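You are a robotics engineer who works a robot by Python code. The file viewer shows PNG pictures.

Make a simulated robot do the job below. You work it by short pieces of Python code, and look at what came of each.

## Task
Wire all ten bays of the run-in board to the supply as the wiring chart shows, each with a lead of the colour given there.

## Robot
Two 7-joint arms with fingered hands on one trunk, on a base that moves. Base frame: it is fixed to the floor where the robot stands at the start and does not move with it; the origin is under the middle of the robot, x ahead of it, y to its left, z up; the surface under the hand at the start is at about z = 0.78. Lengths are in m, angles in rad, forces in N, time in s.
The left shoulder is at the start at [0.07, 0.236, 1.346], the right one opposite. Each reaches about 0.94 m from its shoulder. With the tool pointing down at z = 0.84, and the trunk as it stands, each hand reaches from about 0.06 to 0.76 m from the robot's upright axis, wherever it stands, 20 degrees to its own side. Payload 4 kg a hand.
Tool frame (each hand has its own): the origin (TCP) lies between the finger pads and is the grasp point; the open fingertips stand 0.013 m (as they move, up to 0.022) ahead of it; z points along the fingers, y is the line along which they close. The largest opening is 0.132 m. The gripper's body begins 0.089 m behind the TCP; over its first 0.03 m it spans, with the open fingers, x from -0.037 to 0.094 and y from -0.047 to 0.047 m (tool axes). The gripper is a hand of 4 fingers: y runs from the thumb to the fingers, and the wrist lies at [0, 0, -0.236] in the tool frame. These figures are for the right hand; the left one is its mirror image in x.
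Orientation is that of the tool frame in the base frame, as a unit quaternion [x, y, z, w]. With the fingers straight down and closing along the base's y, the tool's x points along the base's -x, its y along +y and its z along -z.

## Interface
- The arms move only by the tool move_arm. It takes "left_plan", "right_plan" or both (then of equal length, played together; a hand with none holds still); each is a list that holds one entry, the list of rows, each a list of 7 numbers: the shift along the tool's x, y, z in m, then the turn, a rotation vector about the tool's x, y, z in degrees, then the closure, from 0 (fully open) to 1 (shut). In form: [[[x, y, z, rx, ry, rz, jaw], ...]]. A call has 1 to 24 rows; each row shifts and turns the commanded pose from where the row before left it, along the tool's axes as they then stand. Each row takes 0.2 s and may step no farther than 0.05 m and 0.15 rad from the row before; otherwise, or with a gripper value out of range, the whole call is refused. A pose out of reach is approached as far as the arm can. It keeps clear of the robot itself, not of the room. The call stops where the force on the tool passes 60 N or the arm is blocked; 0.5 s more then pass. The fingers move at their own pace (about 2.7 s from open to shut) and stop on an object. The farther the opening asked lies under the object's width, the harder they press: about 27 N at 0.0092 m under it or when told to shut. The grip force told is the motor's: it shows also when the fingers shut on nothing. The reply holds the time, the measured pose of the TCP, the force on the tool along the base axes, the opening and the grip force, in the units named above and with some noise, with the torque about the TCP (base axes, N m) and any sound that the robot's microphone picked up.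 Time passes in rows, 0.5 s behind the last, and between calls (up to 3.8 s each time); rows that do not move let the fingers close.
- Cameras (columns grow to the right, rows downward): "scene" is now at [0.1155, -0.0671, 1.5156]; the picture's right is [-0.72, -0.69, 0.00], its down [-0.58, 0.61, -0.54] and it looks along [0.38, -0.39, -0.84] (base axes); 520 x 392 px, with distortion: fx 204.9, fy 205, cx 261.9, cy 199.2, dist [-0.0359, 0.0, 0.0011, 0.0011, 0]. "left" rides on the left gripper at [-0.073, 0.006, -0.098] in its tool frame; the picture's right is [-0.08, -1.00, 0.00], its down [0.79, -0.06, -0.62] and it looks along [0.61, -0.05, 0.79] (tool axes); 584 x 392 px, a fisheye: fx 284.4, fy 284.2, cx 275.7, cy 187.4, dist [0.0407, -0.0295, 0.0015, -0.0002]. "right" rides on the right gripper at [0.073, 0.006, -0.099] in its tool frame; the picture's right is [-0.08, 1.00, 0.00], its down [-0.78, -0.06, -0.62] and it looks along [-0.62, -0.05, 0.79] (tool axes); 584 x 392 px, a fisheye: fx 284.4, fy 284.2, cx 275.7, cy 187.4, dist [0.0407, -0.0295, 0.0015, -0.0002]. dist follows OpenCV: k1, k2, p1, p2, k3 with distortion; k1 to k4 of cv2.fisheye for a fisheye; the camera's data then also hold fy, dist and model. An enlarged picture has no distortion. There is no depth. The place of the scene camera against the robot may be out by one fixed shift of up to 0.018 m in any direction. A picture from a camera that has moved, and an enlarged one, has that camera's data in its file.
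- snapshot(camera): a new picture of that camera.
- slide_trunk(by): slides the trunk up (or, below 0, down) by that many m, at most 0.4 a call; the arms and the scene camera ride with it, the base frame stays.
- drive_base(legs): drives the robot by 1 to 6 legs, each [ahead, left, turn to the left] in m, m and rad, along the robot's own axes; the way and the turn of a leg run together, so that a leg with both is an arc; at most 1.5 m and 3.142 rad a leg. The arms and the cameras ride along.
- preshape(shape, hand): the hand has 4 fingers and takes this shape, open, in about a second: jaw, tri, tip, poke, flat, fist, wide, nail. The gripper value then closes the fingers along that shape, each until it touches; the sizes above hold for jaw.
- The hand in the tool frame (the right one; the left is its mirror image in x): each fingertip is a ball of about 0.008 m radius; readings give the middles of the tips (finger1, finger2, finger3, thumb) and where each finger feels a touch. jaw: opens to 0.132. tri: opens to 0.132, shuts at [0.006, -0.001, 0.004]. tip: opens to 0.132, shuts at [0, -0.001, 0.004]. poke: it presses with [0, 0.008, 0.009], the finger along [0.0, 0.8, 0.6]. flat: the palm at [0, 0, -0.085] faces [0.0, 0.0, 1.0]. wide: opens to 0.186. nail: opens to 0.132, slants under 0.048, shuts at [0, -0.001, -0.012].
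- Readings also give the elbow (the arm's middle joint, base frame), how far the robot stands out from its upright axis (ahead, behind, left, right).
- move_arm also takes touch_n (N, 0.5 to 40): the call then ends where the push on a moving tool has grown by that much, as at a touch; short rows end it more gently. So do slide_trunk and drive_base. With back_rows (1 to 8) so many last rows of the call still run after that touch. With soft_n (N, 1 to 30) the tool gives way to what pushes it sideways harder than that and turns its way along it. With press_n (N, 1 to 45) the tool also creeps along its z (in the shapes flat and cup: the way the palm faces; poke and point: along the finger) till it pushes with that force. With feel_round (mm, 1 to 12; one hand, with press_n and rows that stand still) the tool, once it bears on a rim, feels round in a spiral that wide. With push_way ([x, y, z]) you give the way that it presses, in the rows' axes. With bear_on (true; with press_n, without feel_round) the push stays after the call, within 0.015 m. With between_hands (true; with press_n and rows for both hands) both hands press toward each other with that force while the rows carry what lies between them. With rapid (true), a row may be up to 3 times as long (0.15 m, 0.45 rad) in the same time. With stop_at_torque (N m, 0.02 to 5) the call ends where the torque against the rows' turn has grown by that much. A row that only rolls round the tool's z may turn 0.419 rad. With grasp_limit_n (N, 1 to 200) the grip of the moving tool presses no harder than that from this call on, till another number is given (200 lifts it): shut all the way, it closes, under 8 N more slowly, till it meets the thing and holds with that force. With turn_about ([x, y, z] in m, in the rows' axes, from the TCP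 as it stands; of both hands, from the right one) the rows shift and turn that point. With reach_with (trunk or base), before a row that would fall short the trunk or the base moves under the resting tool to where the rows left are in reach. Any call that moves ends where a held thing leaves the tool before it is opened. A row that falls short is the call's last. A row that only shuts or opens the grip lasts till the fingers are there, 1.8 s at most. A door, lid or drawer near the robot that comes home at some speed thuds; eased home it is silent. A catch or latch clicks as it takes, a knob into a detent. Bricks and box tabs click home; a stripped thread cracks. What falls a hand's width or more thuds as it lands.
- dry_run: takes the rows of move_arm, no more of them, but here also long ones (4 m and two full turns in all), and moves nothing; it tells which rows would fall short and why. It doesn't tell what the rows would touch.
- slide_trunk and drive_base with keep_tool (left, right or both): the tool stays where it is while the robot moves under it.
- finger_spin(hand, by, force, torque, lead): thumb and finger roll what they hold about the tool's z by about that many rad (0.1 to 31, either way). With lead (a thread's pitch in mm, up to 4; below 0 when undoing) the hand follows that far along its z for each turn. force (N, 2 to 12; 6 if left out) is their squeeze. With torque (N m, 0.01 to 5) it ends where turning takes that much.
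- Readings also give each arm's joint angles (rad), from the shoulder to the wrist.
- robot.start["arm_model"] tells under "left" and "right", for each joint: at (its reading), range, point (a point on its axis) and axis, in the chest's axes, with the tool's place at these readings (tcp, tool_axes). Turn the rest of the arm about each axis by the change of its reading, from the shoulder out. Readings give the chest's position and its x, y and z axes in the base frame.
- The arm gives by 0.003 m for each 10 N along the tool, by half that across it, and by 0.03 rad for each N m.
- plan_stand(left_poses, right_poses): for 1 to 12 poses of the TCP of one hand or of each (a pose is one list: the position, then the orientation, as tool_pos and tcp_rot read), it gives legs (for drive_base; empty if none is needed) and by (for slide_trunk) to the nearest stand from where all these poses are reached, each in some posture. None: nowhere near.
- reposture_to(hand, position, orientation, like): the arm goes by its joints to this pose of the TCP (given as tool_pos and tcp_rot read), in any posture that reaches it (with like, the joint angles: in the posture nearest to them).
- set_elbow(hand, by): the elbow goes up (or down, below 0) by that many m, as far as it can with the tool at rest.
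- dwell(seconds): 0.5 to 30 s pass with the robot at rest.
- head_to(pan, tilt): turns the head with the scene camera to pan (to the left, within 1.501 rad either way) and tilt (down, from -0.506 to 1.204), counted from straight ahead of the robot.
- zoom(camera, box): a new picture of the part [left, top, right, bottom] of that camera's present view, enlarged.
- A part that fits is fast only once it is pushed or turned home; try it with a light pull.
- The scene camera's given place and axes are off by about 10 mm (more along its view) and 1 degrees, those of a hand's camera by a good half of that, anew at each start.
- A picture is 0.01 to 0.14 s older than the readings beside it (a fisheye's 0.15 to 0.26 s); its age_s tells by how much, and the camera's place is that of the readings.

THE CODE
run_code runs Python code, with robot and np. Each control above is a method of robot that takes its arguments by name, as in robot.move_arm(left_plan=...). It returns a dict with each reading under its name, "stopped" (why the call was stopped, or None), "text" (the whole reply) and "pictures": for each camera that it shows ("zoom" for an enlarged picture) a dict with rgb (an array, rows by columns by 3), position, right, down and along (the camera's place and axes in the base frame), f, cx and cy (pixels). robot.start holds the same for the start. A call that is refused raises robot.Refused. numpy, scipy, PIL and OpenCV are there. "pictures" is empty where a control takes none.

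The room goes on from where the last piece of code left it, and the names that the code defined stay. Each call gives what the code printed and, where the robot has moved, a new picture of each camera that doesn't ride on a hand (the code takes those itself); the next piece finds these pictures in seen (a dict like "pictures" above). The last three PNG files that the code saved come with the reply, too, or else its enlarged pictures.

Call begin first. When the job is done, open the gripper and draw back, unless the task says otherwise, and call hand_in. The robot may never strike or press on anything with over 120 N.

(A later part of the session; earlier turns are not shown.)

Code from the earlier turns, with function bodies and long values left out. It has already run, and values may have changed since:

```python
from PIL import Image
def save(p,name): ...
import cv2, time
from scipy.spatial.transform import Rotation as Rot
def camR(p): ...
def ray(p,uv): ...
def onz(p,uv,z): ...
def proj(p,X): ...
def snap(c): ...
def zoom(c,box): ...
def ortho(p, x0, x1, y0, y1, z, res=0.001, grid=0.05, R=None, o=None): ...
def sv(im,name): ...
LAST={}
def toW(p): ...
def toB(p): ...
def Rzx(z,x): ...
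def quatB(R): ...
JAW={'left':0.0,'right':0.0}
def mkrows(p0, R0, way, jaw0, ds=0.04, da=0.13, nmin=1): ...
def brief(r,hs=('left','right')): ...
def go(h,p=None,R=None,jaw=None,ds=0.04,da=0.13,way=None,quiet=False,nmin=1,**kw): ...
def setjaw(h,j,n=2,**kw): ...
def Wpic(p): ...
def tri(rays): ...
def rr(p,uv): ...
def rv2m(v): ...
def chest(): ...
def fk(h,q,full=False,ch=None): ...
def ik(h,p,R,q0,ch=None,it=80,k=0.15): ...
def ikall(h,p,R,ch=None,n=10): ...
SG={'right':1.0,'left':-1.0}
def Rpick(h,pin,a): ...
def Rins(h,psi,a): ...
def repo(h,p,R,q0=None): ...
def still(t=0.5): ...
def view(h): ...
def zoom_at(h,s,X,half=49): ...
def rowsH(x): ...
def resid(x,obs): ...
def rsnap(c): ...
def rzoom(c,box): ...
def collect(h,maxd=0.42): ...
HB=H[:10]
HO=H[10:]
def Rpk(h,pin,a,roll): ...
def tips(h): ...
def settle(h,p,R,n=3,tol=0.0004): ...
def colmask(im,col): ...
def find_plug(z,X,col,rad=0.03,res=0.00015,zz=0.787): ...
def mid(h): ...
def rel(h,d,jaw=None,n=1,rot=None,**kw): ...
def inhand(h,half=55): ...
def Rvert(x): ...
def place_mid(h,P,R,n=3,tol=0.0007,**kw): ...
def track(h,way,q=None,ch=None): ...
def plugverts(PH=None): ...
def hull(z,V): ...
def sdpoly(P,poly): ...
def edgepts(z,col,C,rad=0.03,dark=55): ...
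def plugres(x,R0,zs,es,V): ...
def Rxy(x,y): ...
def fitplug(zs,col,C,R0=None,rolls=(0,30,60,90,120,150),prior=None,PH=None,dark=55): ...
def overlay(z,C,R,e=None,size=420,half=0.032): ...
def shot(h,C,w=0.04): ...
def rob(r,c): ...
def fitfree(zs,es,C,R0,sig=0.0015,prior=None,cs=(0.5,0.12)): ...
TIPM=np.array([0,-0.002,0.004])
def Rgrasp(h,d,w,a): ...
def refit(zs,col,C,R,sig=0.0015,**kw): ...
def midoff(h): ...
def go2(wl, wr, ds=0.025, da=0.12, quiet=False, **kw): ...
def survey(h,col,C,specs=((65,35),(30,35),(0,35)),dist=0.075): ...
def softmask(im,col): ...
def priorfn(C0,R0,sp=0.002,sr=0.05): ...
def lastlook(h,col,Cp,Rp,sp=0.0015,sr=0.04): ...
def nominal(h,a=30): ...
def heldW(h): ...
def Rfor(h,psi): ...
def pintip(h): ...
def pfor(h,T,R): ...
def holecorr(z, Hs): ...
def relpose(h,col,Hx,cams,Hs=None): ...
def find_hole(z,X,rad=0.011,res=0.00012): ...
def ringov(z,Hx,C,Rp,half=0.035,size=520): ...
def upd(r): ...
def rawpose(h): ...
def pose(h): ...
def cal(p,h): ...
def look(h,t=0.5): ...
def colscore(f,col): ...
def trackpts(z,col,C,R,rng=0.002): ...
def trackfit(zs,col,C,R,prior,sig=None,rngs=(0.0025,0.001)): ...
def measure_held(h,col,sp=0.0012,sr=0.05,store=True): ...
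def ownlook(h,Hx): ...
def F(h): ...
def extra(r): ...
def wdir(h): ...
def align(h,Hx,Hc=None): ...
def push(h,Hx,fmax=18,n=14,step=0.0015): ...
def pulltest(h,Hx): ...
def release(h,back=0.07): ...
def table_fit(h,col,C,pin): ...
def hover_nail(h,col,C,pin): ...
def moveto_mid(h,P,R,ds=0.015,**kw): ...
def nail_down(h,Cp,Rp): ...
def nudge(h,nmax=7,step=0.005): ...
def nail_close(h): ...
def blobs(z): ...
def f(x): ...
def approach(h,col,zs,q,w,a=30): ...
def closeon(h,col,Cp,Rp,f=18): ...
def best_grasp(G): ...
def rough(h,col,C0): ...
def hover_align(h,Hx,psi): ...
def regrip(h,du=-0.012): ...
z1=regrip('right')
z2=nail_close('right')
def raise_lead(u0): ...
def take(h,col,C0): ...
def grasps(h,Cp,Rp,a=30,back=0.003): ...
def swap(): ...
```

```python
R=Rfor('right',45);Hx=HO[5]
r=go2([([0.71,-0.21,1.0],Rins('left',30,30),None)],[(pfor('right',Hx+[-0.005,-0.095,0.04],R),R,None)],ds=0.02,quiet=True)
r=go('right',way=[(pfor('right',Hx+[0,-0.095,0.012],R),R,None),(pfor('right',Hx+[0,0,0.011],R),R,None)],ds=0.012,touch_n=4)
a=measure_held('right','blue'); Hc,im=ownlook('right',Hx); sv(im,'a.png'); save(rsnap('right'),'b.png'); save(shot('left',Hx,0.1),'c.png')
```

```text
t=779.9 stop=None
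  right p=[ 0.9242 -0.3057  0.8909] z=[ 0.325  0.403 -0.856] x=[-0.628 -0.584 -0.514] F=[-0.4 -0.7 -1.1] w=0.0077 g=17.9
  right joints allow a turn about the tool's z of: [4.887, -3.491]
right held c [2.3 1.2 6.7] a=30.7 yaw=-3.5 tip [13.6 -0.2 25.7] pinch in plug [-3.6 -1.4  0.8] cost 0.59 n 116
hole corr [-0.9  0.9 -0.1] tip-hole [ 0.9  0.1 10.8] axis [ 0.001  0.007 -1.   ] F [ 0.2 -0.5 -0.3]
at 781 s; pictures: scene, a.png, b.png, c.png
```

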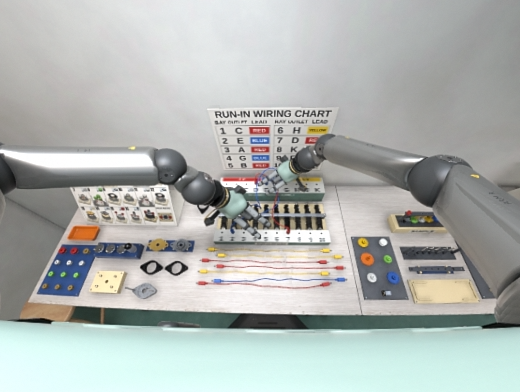

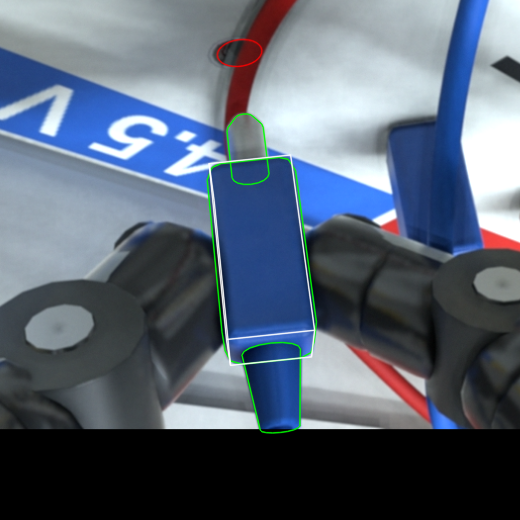

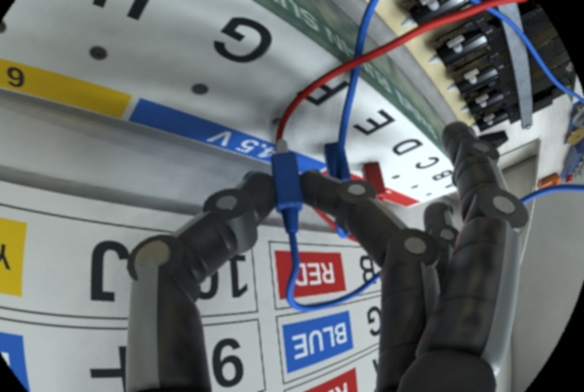

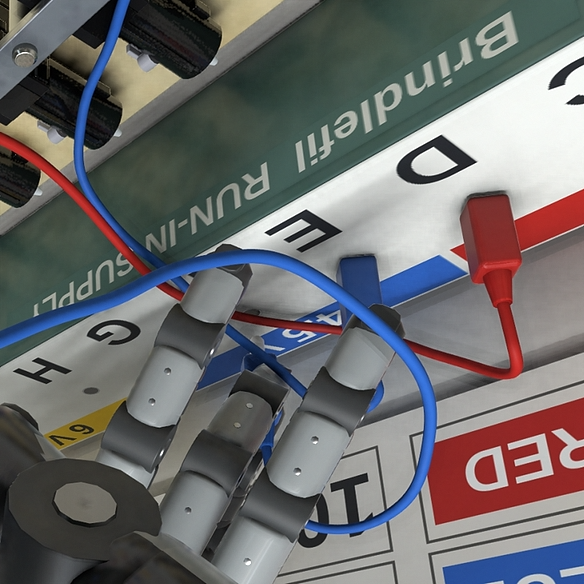

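```python
def carve(zs,col,lo,hi,res=0.0015):
    g=np.stack(np.meshgrid(*[np.arange(a,b,res) for a,b in zip(lo,hi)],indexing='ij'),-1).reshape(-1,3);ok=np.ones(len(g),bool)
    for z in zs:
        m=cv2.dilate(softmask(z['rgb'],col).astype(np.uint8),np.ones((3,3),np.uint8));u=np.round(proj(z,g)).astype(int)
        ins=(u[:,0]>=0)&(u[:,1]>=0)&(u[:,0]<m.shape[1])&(u[:,1]<m.shape[0]);v=np.zeros(len(g),bool);v[ins]=m[u[ins,1],u[ins,0]]>0;ok&=v
    return g[ok]
zr=shot('right',Hx+[-0.02,0,0.01],0.06);zl=shot('left',Hx+[-0.02,0,0.01],0.07);zs_=shot('scene',Hx,0.1)
P=carve([zr,zl],'red',[0.84,-0.35,0.845],[0.95,-0.25,0.92],0.001)
for u in np.arange(0.84,0.95,0.008):
    m=(P[:,0]>=u)&(P[:,0]<u+0.008)
    if m.any(): print(P[m].mean(0),P[m].std(0),m.sum())
print(Hx)
sv(np.hstack([zr['rgb'],zl['rgb']]),'a.png');save(zs_,'b.png')
```

```text
[ 0.8435 -0.3     0.8507] [0.0022 0.0013 0.0013] 138
[ 0.8516 -0.3022  0.8521] [0.0023 0.0012 0.0013] 127
[ 0.8595 -0.3042  0.8531] [0.0023 0.0013 0.0013] 126
[ 0.8663 -0.3061  0.8534] [0.0017 0.0011 0.0012] 80
[ 0.8779 -0.309   0.8544] [0.0011 0.0011 0.0009] 37
[ 0.8836 -0.3099  0.8535] [0.0022 0.0011 0.0012] 120
[ 0.8924 -0.2788  0.876 ] [0.0024 0.0238 0.0167] 156
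[ 0.8996 -0.2646  0.8842] [0.0022 0.0058 0.0035] 498
[ 0.9069 -0.2649  0.8819] [0.0024 0.0032 0.0021] 193
[ 0.9157 -0.2944  0.8616] [0.0024 0.0183 0.0114] 99
[ 0.9238 -0.2955  0.8595] [0.0021 0.0133 0.0078] 164
[ 0.9302 -0.2995  0.8555] [0.0019 0.0014 0.0011] 77
[ 0.9413 -0.2528  0.9191] [0.0014 0.001  0.0009] 29
[ 0.9473 -0.2549  0.9084] [0.0016 0.002  0.0151] 84
[ 0.9242 -0.3049  0.8521]
at 781 s; pictures: a.png, b.png
```

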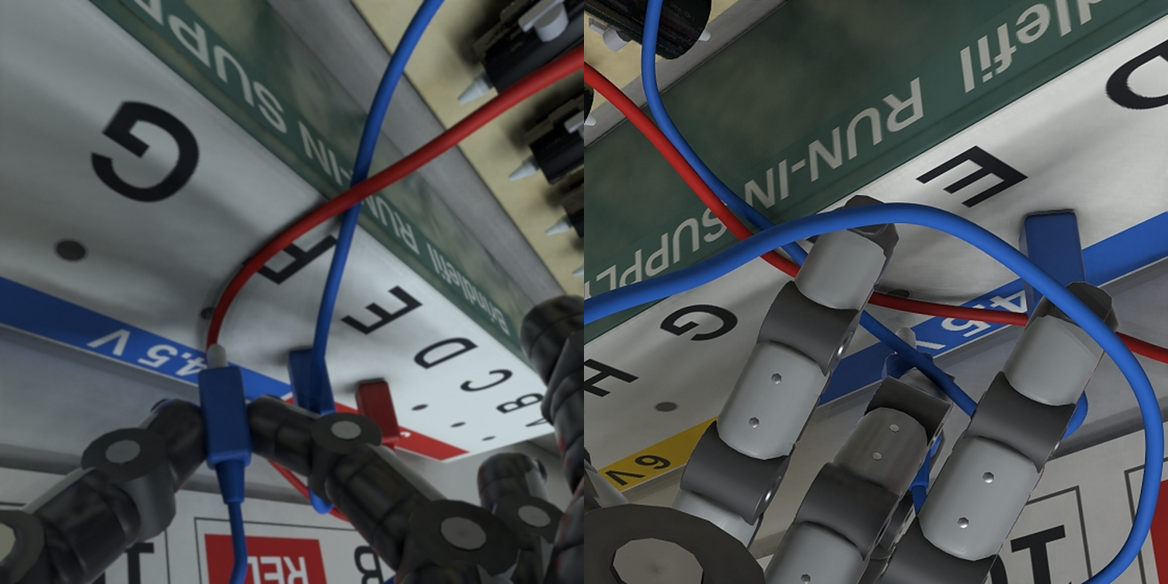

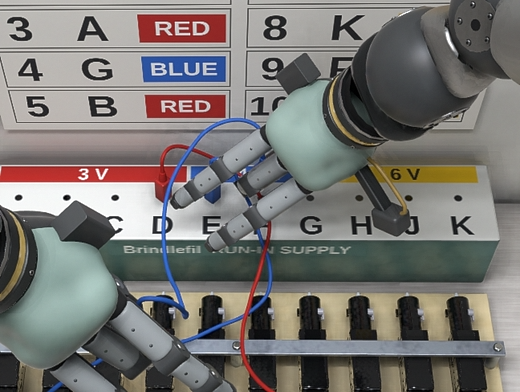

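```python
def sweep(h,start,end,zs):
    R=pose(h)[1]
    go(h,way=[(pfor(h,np.r_[start,zs+0.011],R),R,None),(pfor(h,np.r_[start,zs+0.004],R),R,None)],ds=0.01,quiet=True)
    r=rel(h,[0,0,-0.008],n=10,touch_n=2); look(h); print('surface at',pintip(h))
    rel(h,[0,0,0.0009]); d=np.r_[np.array(end)-start,0]
    r=rel(h,d,n=int(np.linalg.norm(d)/0.004)+1,touch_n=4); look(h); print(r['stopped'],pintip(h),F(h).round(1))
sweep('right',np.array([0.920,-0.322]),np.array([0.920,-0.284]),HO[5][2])
still(4); z1=shot('right',Hx,0.05)
R=pose('right')[1]; go('right',pfor('right',Hx+[0,0,0.006],R),R,ds=0.008,quiet=True); still(2)
Hc,im=ownlook('right',Hx)
sv(np.hstack([cv2.resize(z1['rgb'],(520,520)),im,cv2.resize(shot('left',Hx,0.05)['rgb'],(520,520))]),'a.png')
```

```text
surface at [ 0.9209 -0.321   0.8529]
None [ 0.9196 -0.2832  0.8539] [-0.2 -0.5 -0.6]
hole corr [-1.6  2.5  1.1] tip-hole [ 0.2 -4.3  3.7] axis [ 0.003  0.008 -1.   ] F [-0.1  0.1 -0.1]
at 796 s; pictures: scene, a.png
```

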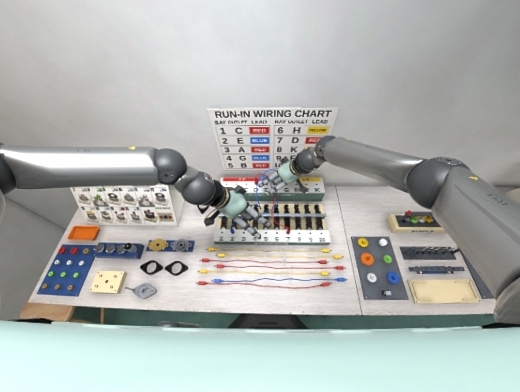

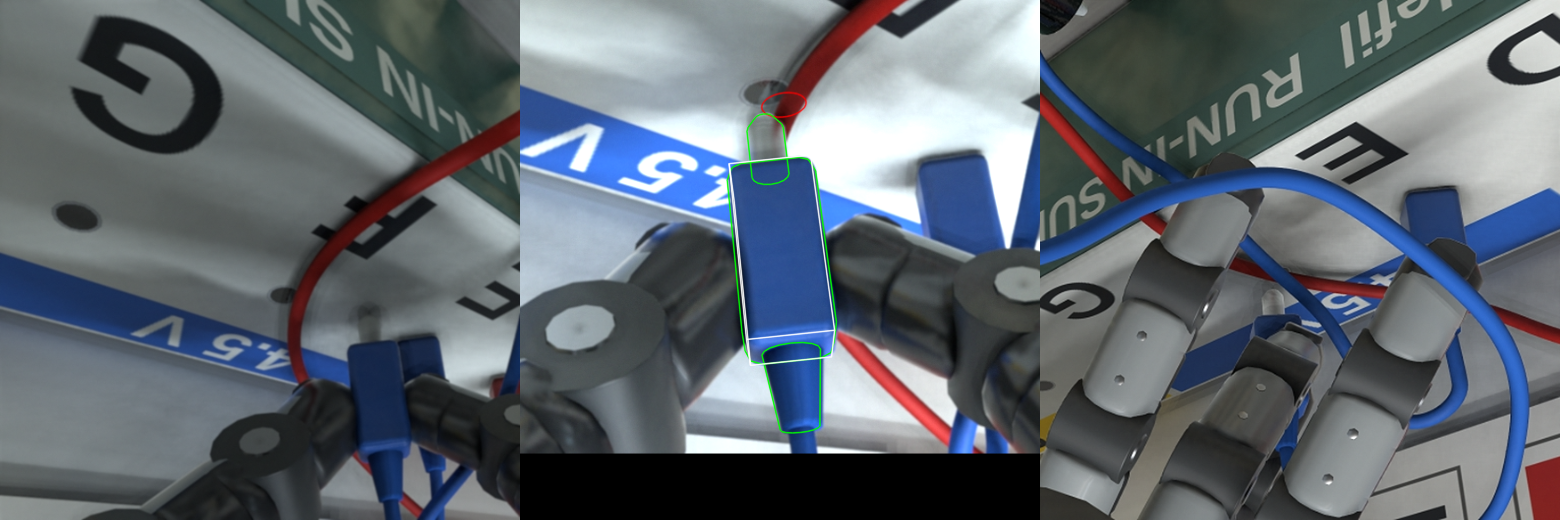

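```python
R=pose('right')[1]
r=go('right',way=[(pfor('right',[0.922,-0.335,0.866],R),R,None),(pfor('right',[0.862,-0.345,0.866],R),R,None)],ds=0.012,quiet=True)
r=go('right',way=[(pfor('right',[0.862,-0.345,0.843],R),R,None),(pfor('right',[0.862,-0.31,0.843],R),R,None)],ds=0.008,touch_n=3)
look('right'); a=rsnap('right')
r=go('right',pfor('right',[0.858,-0.255,0.843],R),R,ds=0.008,touch_n=3); still(4); b=rsnap('right')
sv(np.hstack([a['rgb'],b['rgb']]),'a.png'); save(shot('scene',Hx,0.12),'b.png')
```

```text
t=800.8 stop=None
  right p=[ 0.8617 -0.3124  0.8721] z=[ 0.331  0.404 -0.853] x=[-0.625 -0.583 -0.519] F=[ 0.1  0.4 -0.2] w=0.0080 g=18.1
  right joints allow a turn about the tool's z of: [4.712, -3.316]
t=804.0 stop=None
  right p=[ 0.8583 -0.2568  0.8707] z=[ 0.323  0.403 -0.856] x=[-0.631 -0.583 -0.512] F=[ 0.7 -0.2  0.2] w=0.0080 g=18.0
  right joints allow a turn about the tool's z of: [4.363, -3.491]
at 808 s; pictures: scene, a.png, b.png
```

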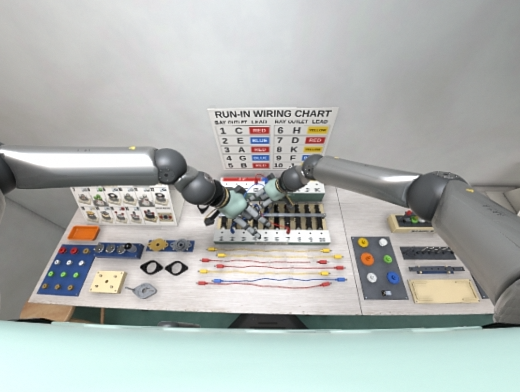

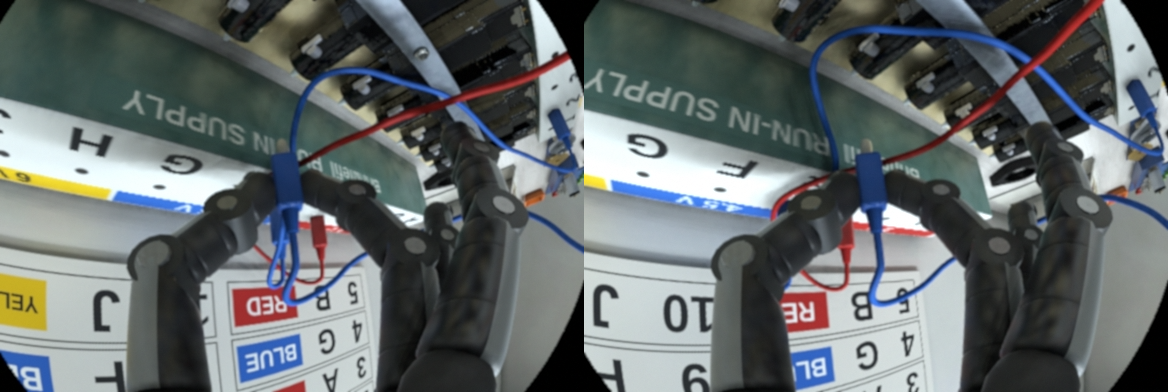

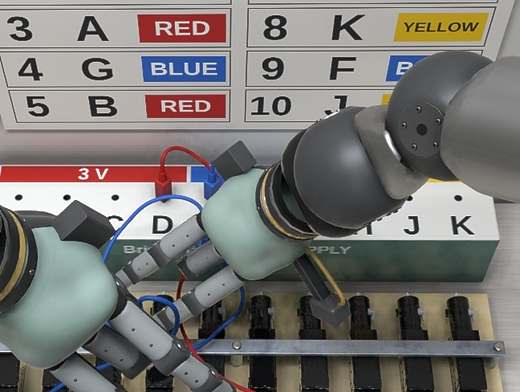

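```python
r=go('right',way=[(pfor('right',[0.862,-0.345,0.845],R),R,None),(pfor('right',[0.862,-0.35,0.866],R),R,None),(pfor('right',[0.92,-0.345,0.866],R),R,None),(pfor('right',Hx+[0,0,0.010],R),R,None)],ds=0.012,quiet=True,touch_n=4)
measure_held('right','blue'); Hc,im=ownlook('right',Hx)
sv(np.hstack([im,cv2.resize(shot('right',Hx,0.08)['rgb'],(520,520)),cv2.resize(shot('left',Hx,0.06)['rgb'],(520,520))]),'a.png')
```

```text
right held c [2.4 1.3 6.6] a=30.5 yaw=-4.0 tip [13.6 -0.2 25.7] pinch in plug [-3.5 -0.9  0.7] cost 0.54 n 113
hole corr [0.1 0.  0.1] tip-hole [-0.4  0.2 11.7] axis [ 0.014  0.002 -1.   ] F [-0.2  0.1  0.3]
at 818 s; pictures: scene, a.png
```

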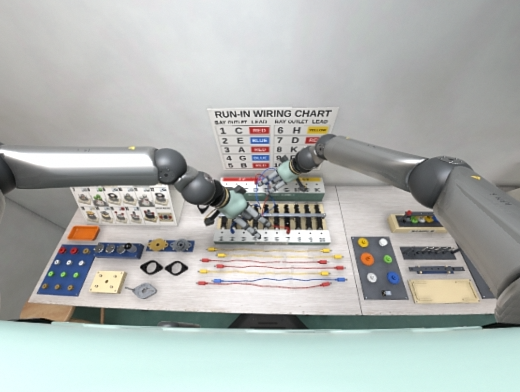

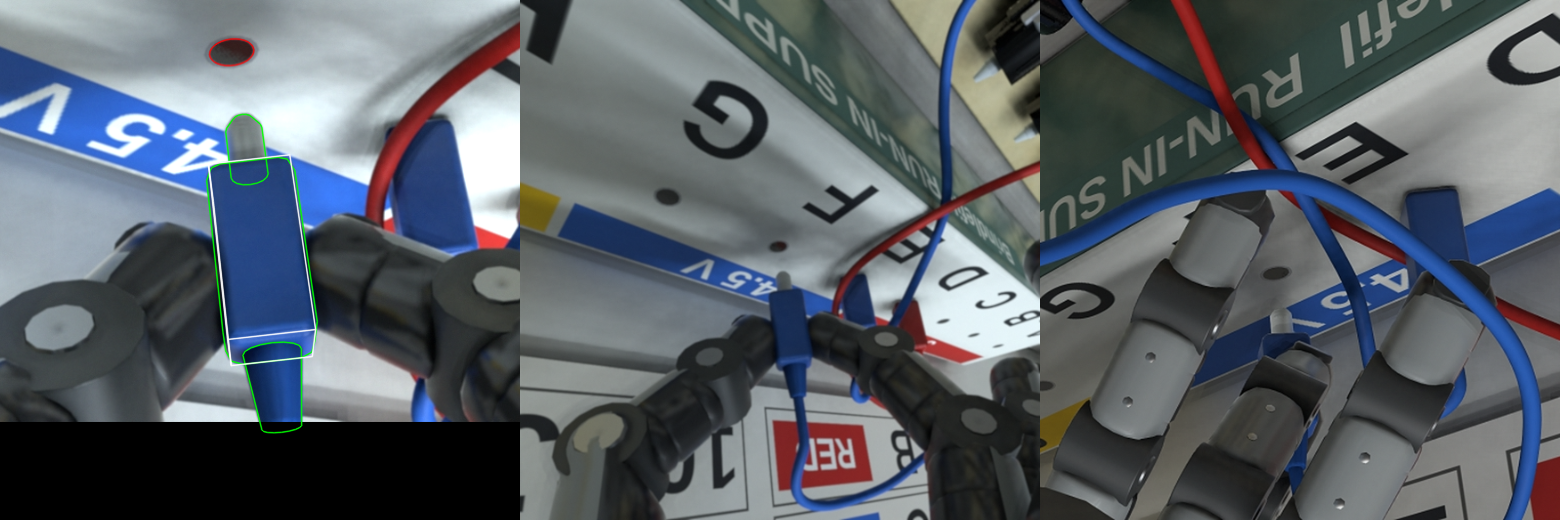

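```python
def seat(h,Hx,Hc=None):
    im=align(h,Hx,Hc); t=(pintip(h)-Hx)*1000
    if t[2]>-0.6 or np.hypot(t[0],t[1])>2.5: print('not in the mouth?'); sv(im,'a.png'); return False
    ok=push(h,Hx)
    if ok: im2=pulltest(h,Hx)
    else: im2=ownlook(h,Hx)[1]
    sv(np.hstack([im,im2]),'a.png'); return ok
ok=seat('right',Hx,Hc); print(ok); save(shot('left',Hx,0.08),'b.png')
```

```text
hole corr [-0.3  0.6  0.3] tip-hole [1.5 0.2 3.3] axis [ 0.014  0.002 -1.   ] F [-0.1  0.2 -0.1]
touch True tip-hole [ 0.3 -0.4 -2.2] [-0.8  1.4  0.6]
push depth/force: ['-2.6/2.4', '-2.7/4.4', '-3.7/5.4', '-4.5/6.4', '-4.8/7.6', '-5.8/10.2', '-5.9/12.0', '-8.8/8.7 heard: snap'] F [-0.2  0.5  8.7] tip [ 0.9  0.4 -8.8]
pull: ['-8.6/6.5', '-7.7/2.9', '-7.6/1.0', '-7.4/-1.6', '-8.1/-4.2']
rest F [-0.3  1.   2.9] [-0.1 -0.  -8.4]
True
at 837 s; pictures: scene, a.png, b.png
```

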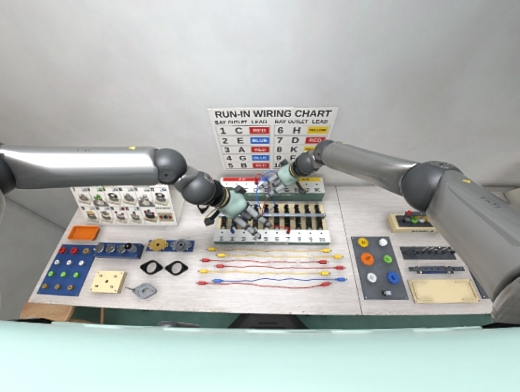

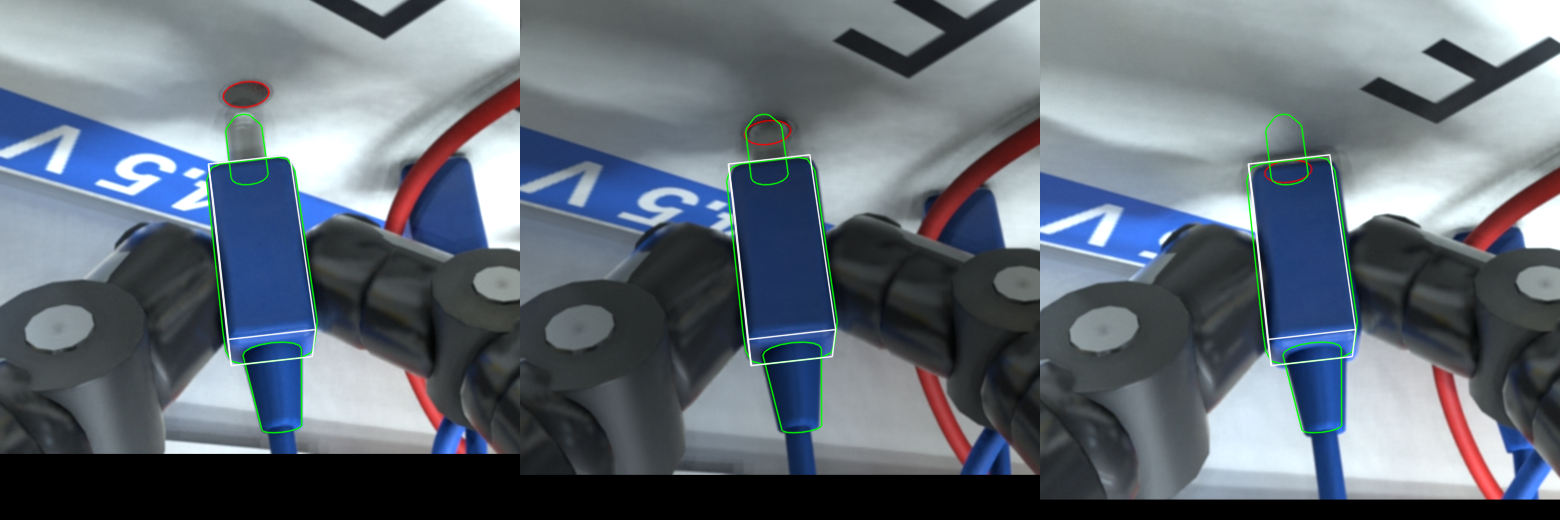

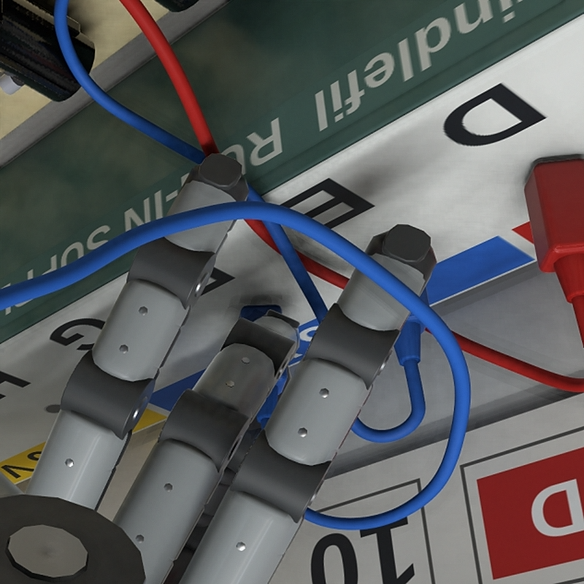

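```python
def release(h,side=False):
    r=rel(h,[0,0,0.0015]); r=setjaw(h,0.80,5)
    w=wdir(h);p,R=pose(h)
    if side: way=[(p+0.02*w+[0,0,0.008],R,None),(p+0.04*w+[0,-SG[h]*0.05,0.02],R,None),(p+0.07*w+[0,-SG[h]*0.08,0.08],R,None)]
    else: way=[(p+0.02*w+[0,0,0.012],R,None),(p+0.07*w+[0,0,0.06],R,None)]
    return go(h,way=way,ds=0.012,touch_n=4,quiet=True)
release('right',True); look('right'); save(rsnap('right'),'b.png')
PARK={'right':([0.64,-0.66,1.02],Rins('right',20,40)),'left':([0.64,0.12,1.02],Rins('left',20,40))}
r=go('right',way=[([0.78,-0.52,1.03],Rins('right',40,30),None),(*PARK['right'],None)],ds=0.03,quiet=True)
R=Rfor('left',35);Hx=HB[8]
r=go('left',way=[([0.66,-0.28,0.99],R,None),([0.66,-0.40,0.96],R,None),(pfor('left',Hx+[0,0,0.05],R),R,None)],ds=0.02,quiet=True)
measure_held('left','blue')
r=go('left',pfor('left',Hx+[0,0,0.010],R),R,ds=0.012,touch_n=4,quiet=True)
Hc,im=ownlook('left',Hx); sv(im,'a.png'); save(shot('right',Hx+[0.08,0.05,0.03],0.2),'c.png')
```

```text
left held c [-1.2  0.9  6.2] a=29.6 yaw=-2.8 tip [-12.1  -0.2  25.5] pinch in plug [-2.7 -0.3  0.1] cost 0.36 n 101
hole corr [ 0.2  0.4 -0.3] tip-hole [0.1 0.  9.2] axis [ 0.003 -0.002 -1.   ] F [-0.5  0.2  0.1]
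at 858 s; pictures: scene, b.png, a.png, c.png
```

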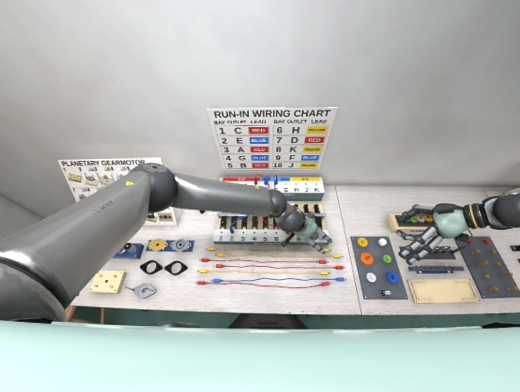

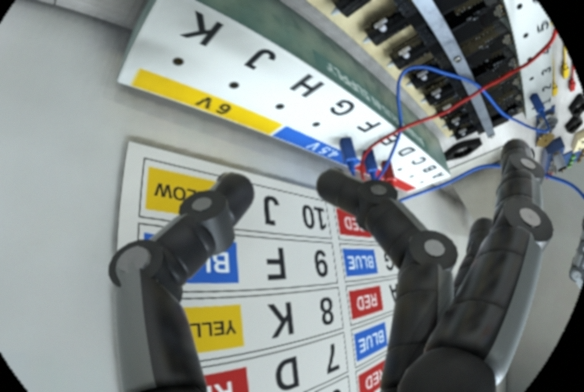

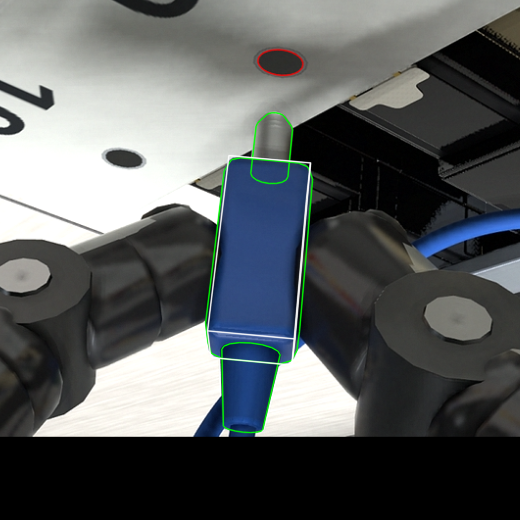

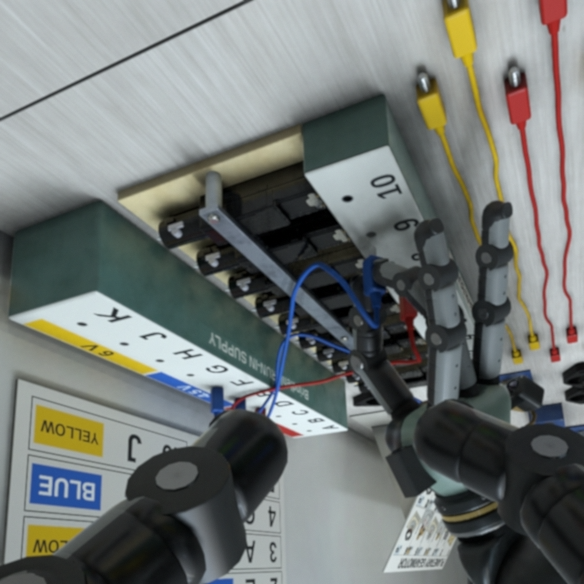

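```python
ok=seat('left',Hx,Hc); print(ok)
if ok:
    release('left'); look('left'); save(rsnap('left'),'b.png')
    r=go('left',way=[([0.62,-0.25,1.0],Rins('left',25,35),None),([0.56,0.14,1.02],Rins('left',10,40),0.55)],ds=0.035,quiet=True)
    save(rzoom('scene',[185,160,360,300]),'c.png')
```

```text
hole corr [-0.4 -0.  -0.4] tip-hole [-0.1  0.4  3.3] axis [ 0.003 -0.003 -1.   ] F [-0.4 -0.3 -0. ]
touch True tip-hole [ 0.2  0.1 -2.1] [0.4 0.4 0. ]
push depth/force: ['-2.4/1.8', '-3.1/4.3', '-4.0/5.2', '-4.5/7.6', '-4.9/8.9', '-6.3/10.4', '-7.3/11.9', '-9.4/9.3 heard: snap'] F [-0.3  0.6  9.3] tip [ 0.5  0.3 -9.4]
pull: ['-9.4/7.3', '-9.7/3.1', '-9.5/0.6', '-9.3/-2.4']
rest F [-0.3  1.2  3.5] [ 0.2  0.6 -9.7]
True
at 887 s; pictures: scene, a.png, b.png, c.png
```

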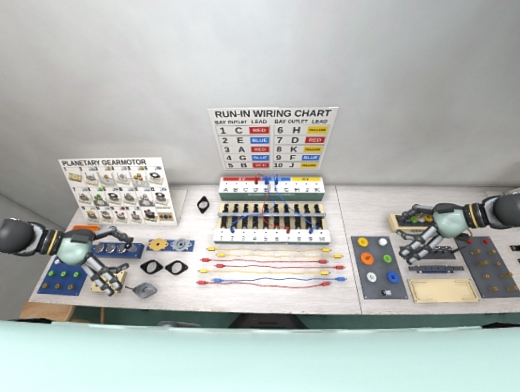

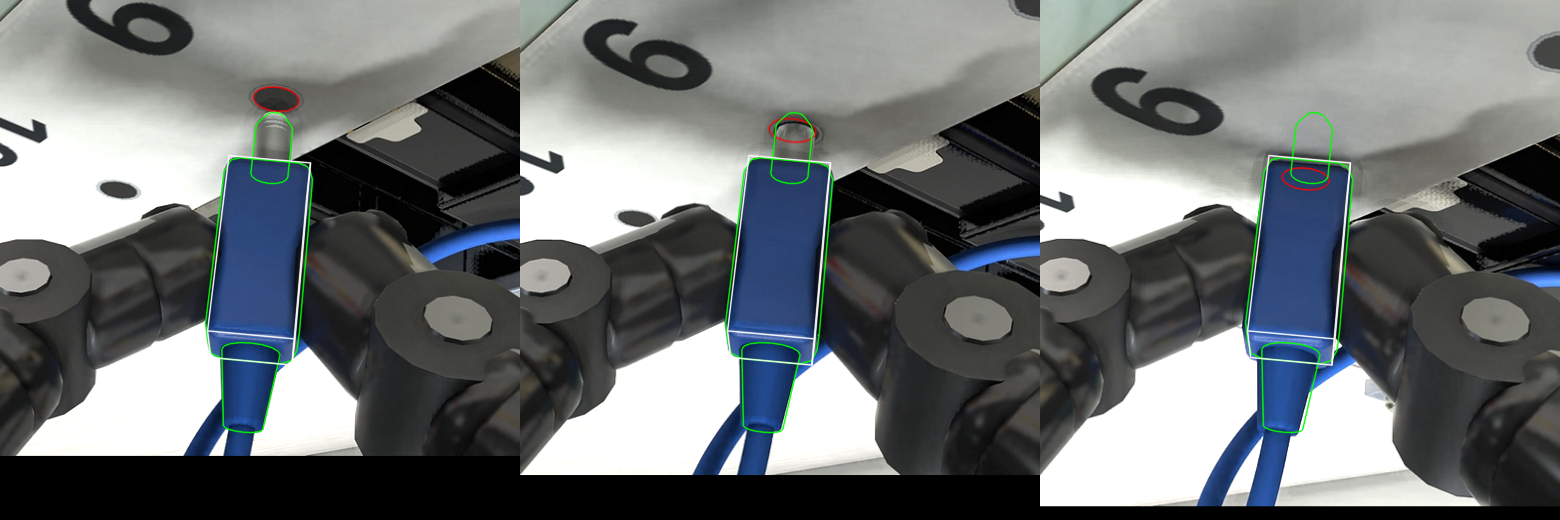

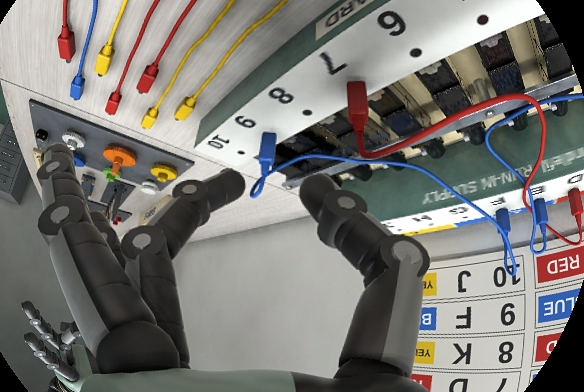

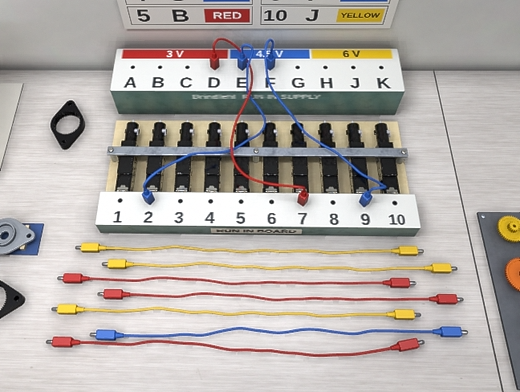

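```python
def table_plugs(v0=-0.58,v1=-0.40):
    s=rsnap('scene');u=proj(s,[[0.56,(v0+v1)/2,0.785]])[0];z=rzoom('scene',[u[0]-45,u[1]-38,u[0]+45,u[1]+38])
    res=0.0004;im=ortho(z,0.42,0.68,v0,v1,0.787,res,None);out=[]
    for col in('red','blue','yellow'):
        m=softmask(im,col).astype(np.uint8);k=int(0.009/res)|1
        o=cv2.morphologyEx(m,cv2.MORPH_OPEN,cv2.getStructuringElement(cv2.MORPH_ELLIPSE,(k,k)))
        for c in cv2.findContours(o,cv2.RETR_EXTERNAL,cv2.CHAIN_APPROX_NONE)[0]:
            (cx,cy),(w,hh),ang=cv2.minAreaRect(c)
            if w<hh: w,hh,ang=hh,w,ang+90
            d=np.array([-np.sin(np.radians(ang)),-np.cos(np.radians(ang)),0]);d=-d if d[1]>0 else d
            out.append((col,np.array([0.68-cy*res,v1-cx*res]),d))
    out.sort(key=lambda t:t[1][0])
    for t in out: print(t[0],t[1],t[2].round(2))
    return out
TP=table_plugs()
def pick_next(t):
    col,c,d=t
    r=go('right',[max(c[0],0.52),-0.50,0.95],Rvert(d),ds=0.035,quiet=True)
    Cp,Rp,im=hover_nail('right',col,c,d)
    z=nail_down('right',Cp,Rp)
    if mid('right')[2]>0.7896: nudge('right')
    z1=shot('right',mid('right'),0.06)
    if mid('right')[2]<0.7898: z2=nail_close('right'); sv(np.hstack([cv2.resize(im,(584,584)),z1['rgb'],z2['rgb']]),'a.png'); return True
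    save(z1,'a.png'); return False
def nudge(h,nmax=7,step=0.005):
    y=pose(h)[1][:,1]*[1,1,0]
    for i in range(nmax):
        r=rel(h,y*step+[0,0,0.0005],n=2); r=rel(h,[0,0,-0.012],n=8,touch_n=2); look(h); m=mid(h); print(i,m,r.get(h+'_touch'))
        if m[2]<0.7896: break
print(pick_next(TP[0]))
```

```text
red [ 0.5202 -0.4721] [ 0.18 -0.98 -0.  ]
blue [ 0.5364 -0.5308] [ 0. -1. -0.]
yellow [ 0.5584 -0.4728] [ 0. -1. -0.]
red [ 0.5786 -0.534 ] [ 0. -1. -0.]
red [ 0.6007 -0.4738] [-0.03 -1.    0.  ]
yellow [ 0.6208 -0.534 ] [ 0. -1. -0.]
yellow [ 0.6458 -0.4922] [-0.03 -1.    0.  ]
table plug [ 0.521 -0.473  0.785] pin [ 0.173 -0.985 -0.011] cost 1.53
True mid [ 0.5204 -0.4725  0.7969] touch [None, None, None, [0.0001, -0.0353, -0.0059]] [None, None, None, [0.0022, -0.0352, -0.0066]]
0 [ 0.5154 -0.4754  0.795 ] [None, None, None, [-0.0002, -0.0398, -0.0082]]
1 [ 0.5098 -0.4745  0.7941] [None, None, None, [0.0006, -0.0463, -0.0085]]
2 [ 0.5055 -0.4749  0.7895] None
closed w 0.0086 g 5.9 [[0.024, 0.0829, -0.0034], [0.0006, 0.0047, -0.0097], [-0.0216, 0.0738, -0.0025], [-0.0016, -0.0075, -0.0111]] mid [ 0.5026 -0.4746  0.7886]
lifted w 0.0074 g 6.1 [None, [0.0005, 0.0057, -0.0116], None, [-0.0008, -0.0076, -0.0119]] None
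True
at 910 s; pictures: scene, a.png
```

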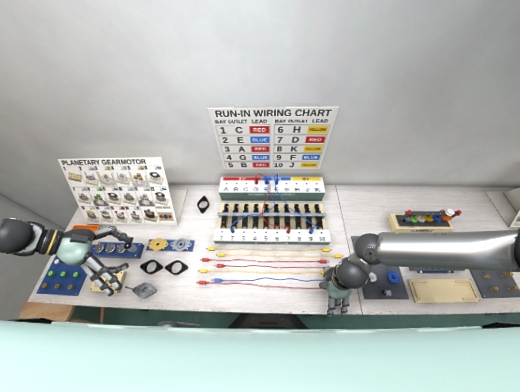

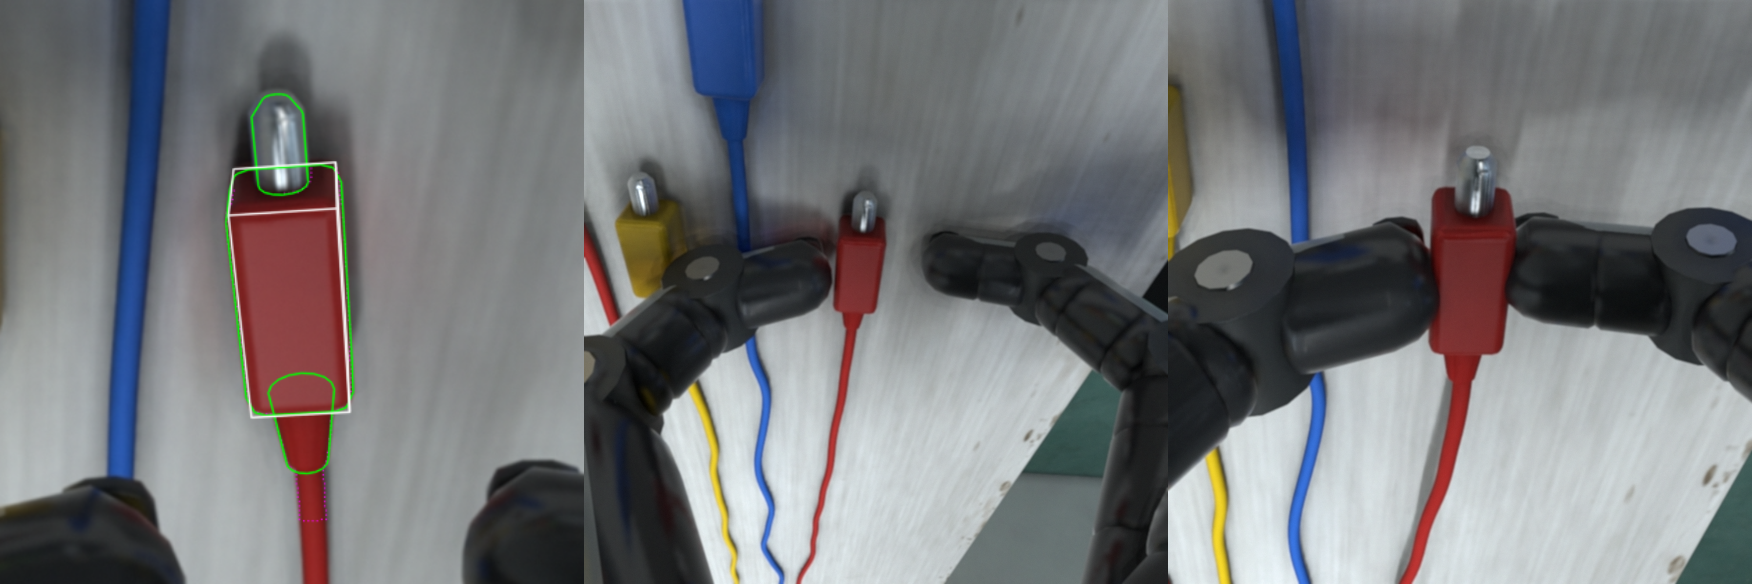

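```python
def both_ends(col,u0):
    if not raise_lead(u0): return False
    r=go('left',[0.55,-0.02,0.97],Rins('left',15,40),jaw=0.55,quiet=True)
    if not take('left',col,[0.572,-0.16,0.90]): return False
    Image.open('a.png').save('b.png')
    return swap() and take('right',col,[0.59,-0.305,0.885])
print(both_ends('red',0.51))
```

```text
right w 0.0073
rough [ 0.5775 -0.1597  0.903 ]
costs [np.float64(12.6), np.float64(14.14), np.float64(14.75)] C [ 0.5763 -0.1523  0.9049] d [ 0.0064 -0.0267 -0.9996] n [-0.0821  0.9963 -0.0271] [[0.0, 0.3, -0.3], [0.1, 0.3, -0.7], [1.5, -0.2, 0.8]]
w [-0.08  1.   -0.03] z [ 0.05 -0.52 -0.85] err 0.0 margin 0.28 dev 0.36 cam [ 0.564 -0.026  0.952]
w [-1.   -0.08 -0.  ] z [ 0.5   0.02 -0.86] err 0.1996 margin 0.0 dev 1.22 cam [ 0.451 -0.163  0.955]
fit 15.2 [ 0.5772 -0.1528  0.9048] [-0.0025 -0.0215 -0.9998] [-0.0844  0.9962 -0.0212] [[-0.0, 0.5, -0.6], [-0.3, 0.1, -1.0], [0.7, -0.2, 0.7], [0.1, -0.0, 0.1]]
shift (plug frame) [ 0.7 -0.7 -0.4] rot [-0.6  0.   0.3] cost 2.43
corr [ 0.7 -1.6 -0.9]
w 0.008 g 18.2 [None, [-0.0006, 0.006, 0.0046], None, [-0.0004, -0.006, 0.0036]]
left held c [-1.2  0.2  7.9] a=29.6 yaw=-2.9 tip [-12.1  -1.   27.2] pinch in plug [-4.6 -1.2  0.8] cost 0.42 n 91
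left held c [-0.9  0.1  8.4] a=29.0 yaw=-3.0 tip [-11.6  -1.   27.8] pinch in plug [-4.9 -1.2  1.2] cost 0.39 n 99
before release 0.008 0.0074 [-0.  -0.3  0.1] [-0.2 -0.  -0.3]
rough [ 0.6152 -0.3098  0.8895]
costs [np.float64(11.59), np.float64(11.64), np.float64(11.81)] C [ 0.6135 -0.3026  0.8844] d [-0.2776  0.1963 -0.9404] n [ 0.6183  0.7857 -0.0185] [[0.4, -0.2, 1.0], [-0.3, -0.0, -0.5], [-0.2, -0.2, -0.5]]
w [-0.62 -0.79  0.02] z [ 0.07  0.56 -0.82] err 0.0 margin 0.44 dev 0.42 cam [ 0.548 -0.41   0.935]
w [ 0.74 -0.59 -0.34] z [-0.61  0.46 -0.64] err 0.0 margin 0.37 dev 1.37 cam [ 0.719 -0.388  0.889]
fit 14.23 [ 0.6137 -0.3027  0.8845] [-0.2789  0.1909 -0.9412] [ 0.6171  0.7866 -0.0233] [[0.3, -0.1, 0.8], [-0.5, 0.1, -0.6], [-0.3, -0.2, -0.6], [0.1, -0.0, 0.1]]
shift (plug frame) [-0.4  0.2 -0.7] rot [-0.1  0.  -0.9] cost 2.57
corr [ 0.5  0.8 -0.9]
w 0.0076 g 18.2 [None, [-0.0005, 0.0046, 0.0052], None, [-0.0001, -0.0077, 0.0026]]
right held c [ 1.1 -0.8  6.7] a=30.7 yaw=-2.4 tip [12.4 -1.7 25.8] pinch in plug [-3.3 -1.2 -0.4] cost 0.50 n 93
right held c [ 1.  -0.7  6.7] a=30.8 yaw=-2.4 tip [12.4 -1.7 25.8] pinch in plug [-3.3 -1.3 -0.4] cost 0.32 n 78
True
at 996 s; pictures: scene, b.png, a.png
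```

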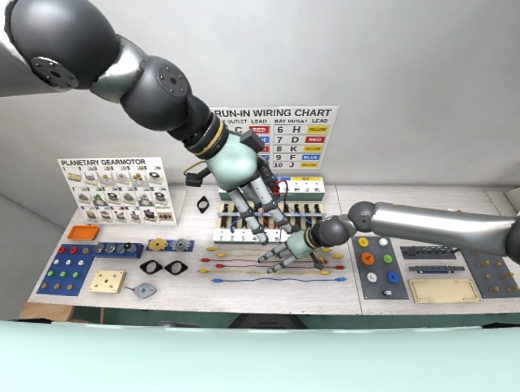

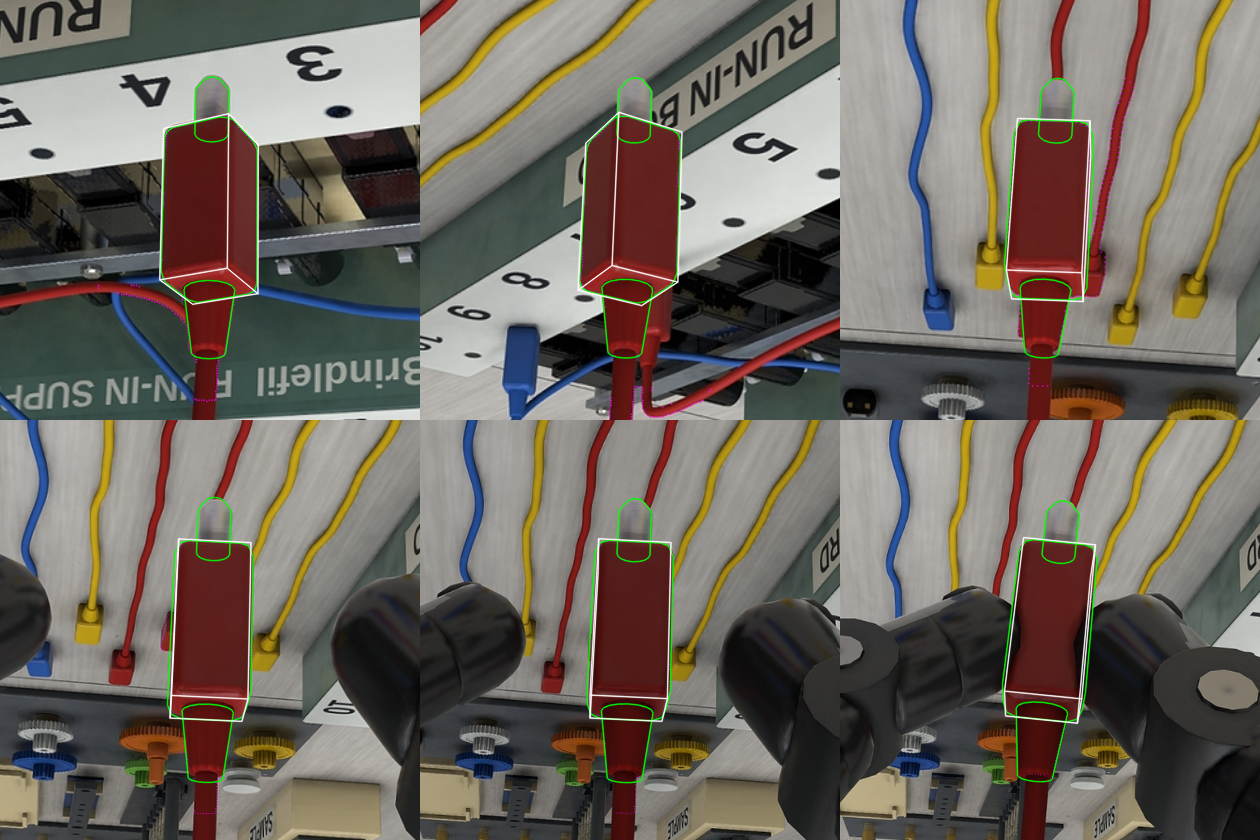

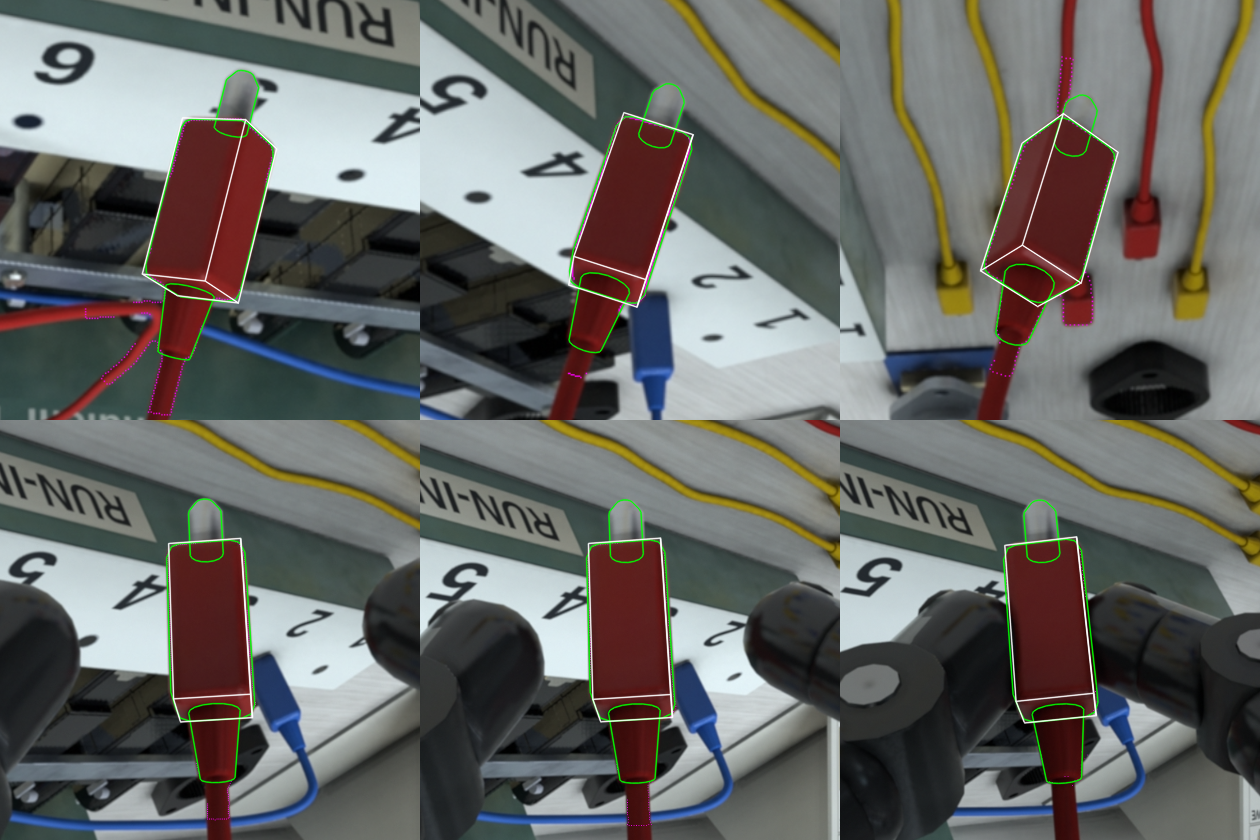

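```python
def to_outlet_left(Hx,col):
    R=Rfor('left',45);pr_=[0.70,Hx[1]-0.18,0.99]
    r=go2([([0.66,-0.13,1.13],Rins('left',20,30),None),(pfor('left',Hx+[-0.07,0.04,0.13],R),R,None),(pfor('left',Hx+[0,0.0,0.05],R),R,None)],[([0.61,-0.39,0.98],Rins('right',30,30),None),([0.66,min(pr_[1],-0.33),1.0],Rins('right',30,30),None),(pr_,None,None)],ds=0.02,quiet=True)
    measure_held('left',col); R=Rfor('left',45)
    r=go('left',pfor('left',Hx+[0,0,0.010],R),R,ds=0.012,touch_n=4,quiet=True)
    Hc,im=ownlook('left',Hx); sv(np.hstack([im,cv2.resize(shot('left',Hx,0.09)['rgb'],(520,520))]),'a.png'); save(shot('scene',Hx+[-0.08,-0.05,0],0.2),'b.png'); return Hc
Hx=HO[2];Hc=to_outlet_left(Hx,'red')
```

```text
left held c [-0.7 -0.   8.4] a=28.5 yaw=-2.8 tip [-11.3  -1.1  27.9] pinch in plug [-4.8 -1.   1.4] cost 0.47 n 104
hole corr [-0.2 -0.  -0.1] tip-hole [-0.9  0.3  9. ] axis [-0.002  0.    -1.   ] F [-0.1 -0.  -0. ]
at 1006 s; pictures: scene, a.png, b.png
```

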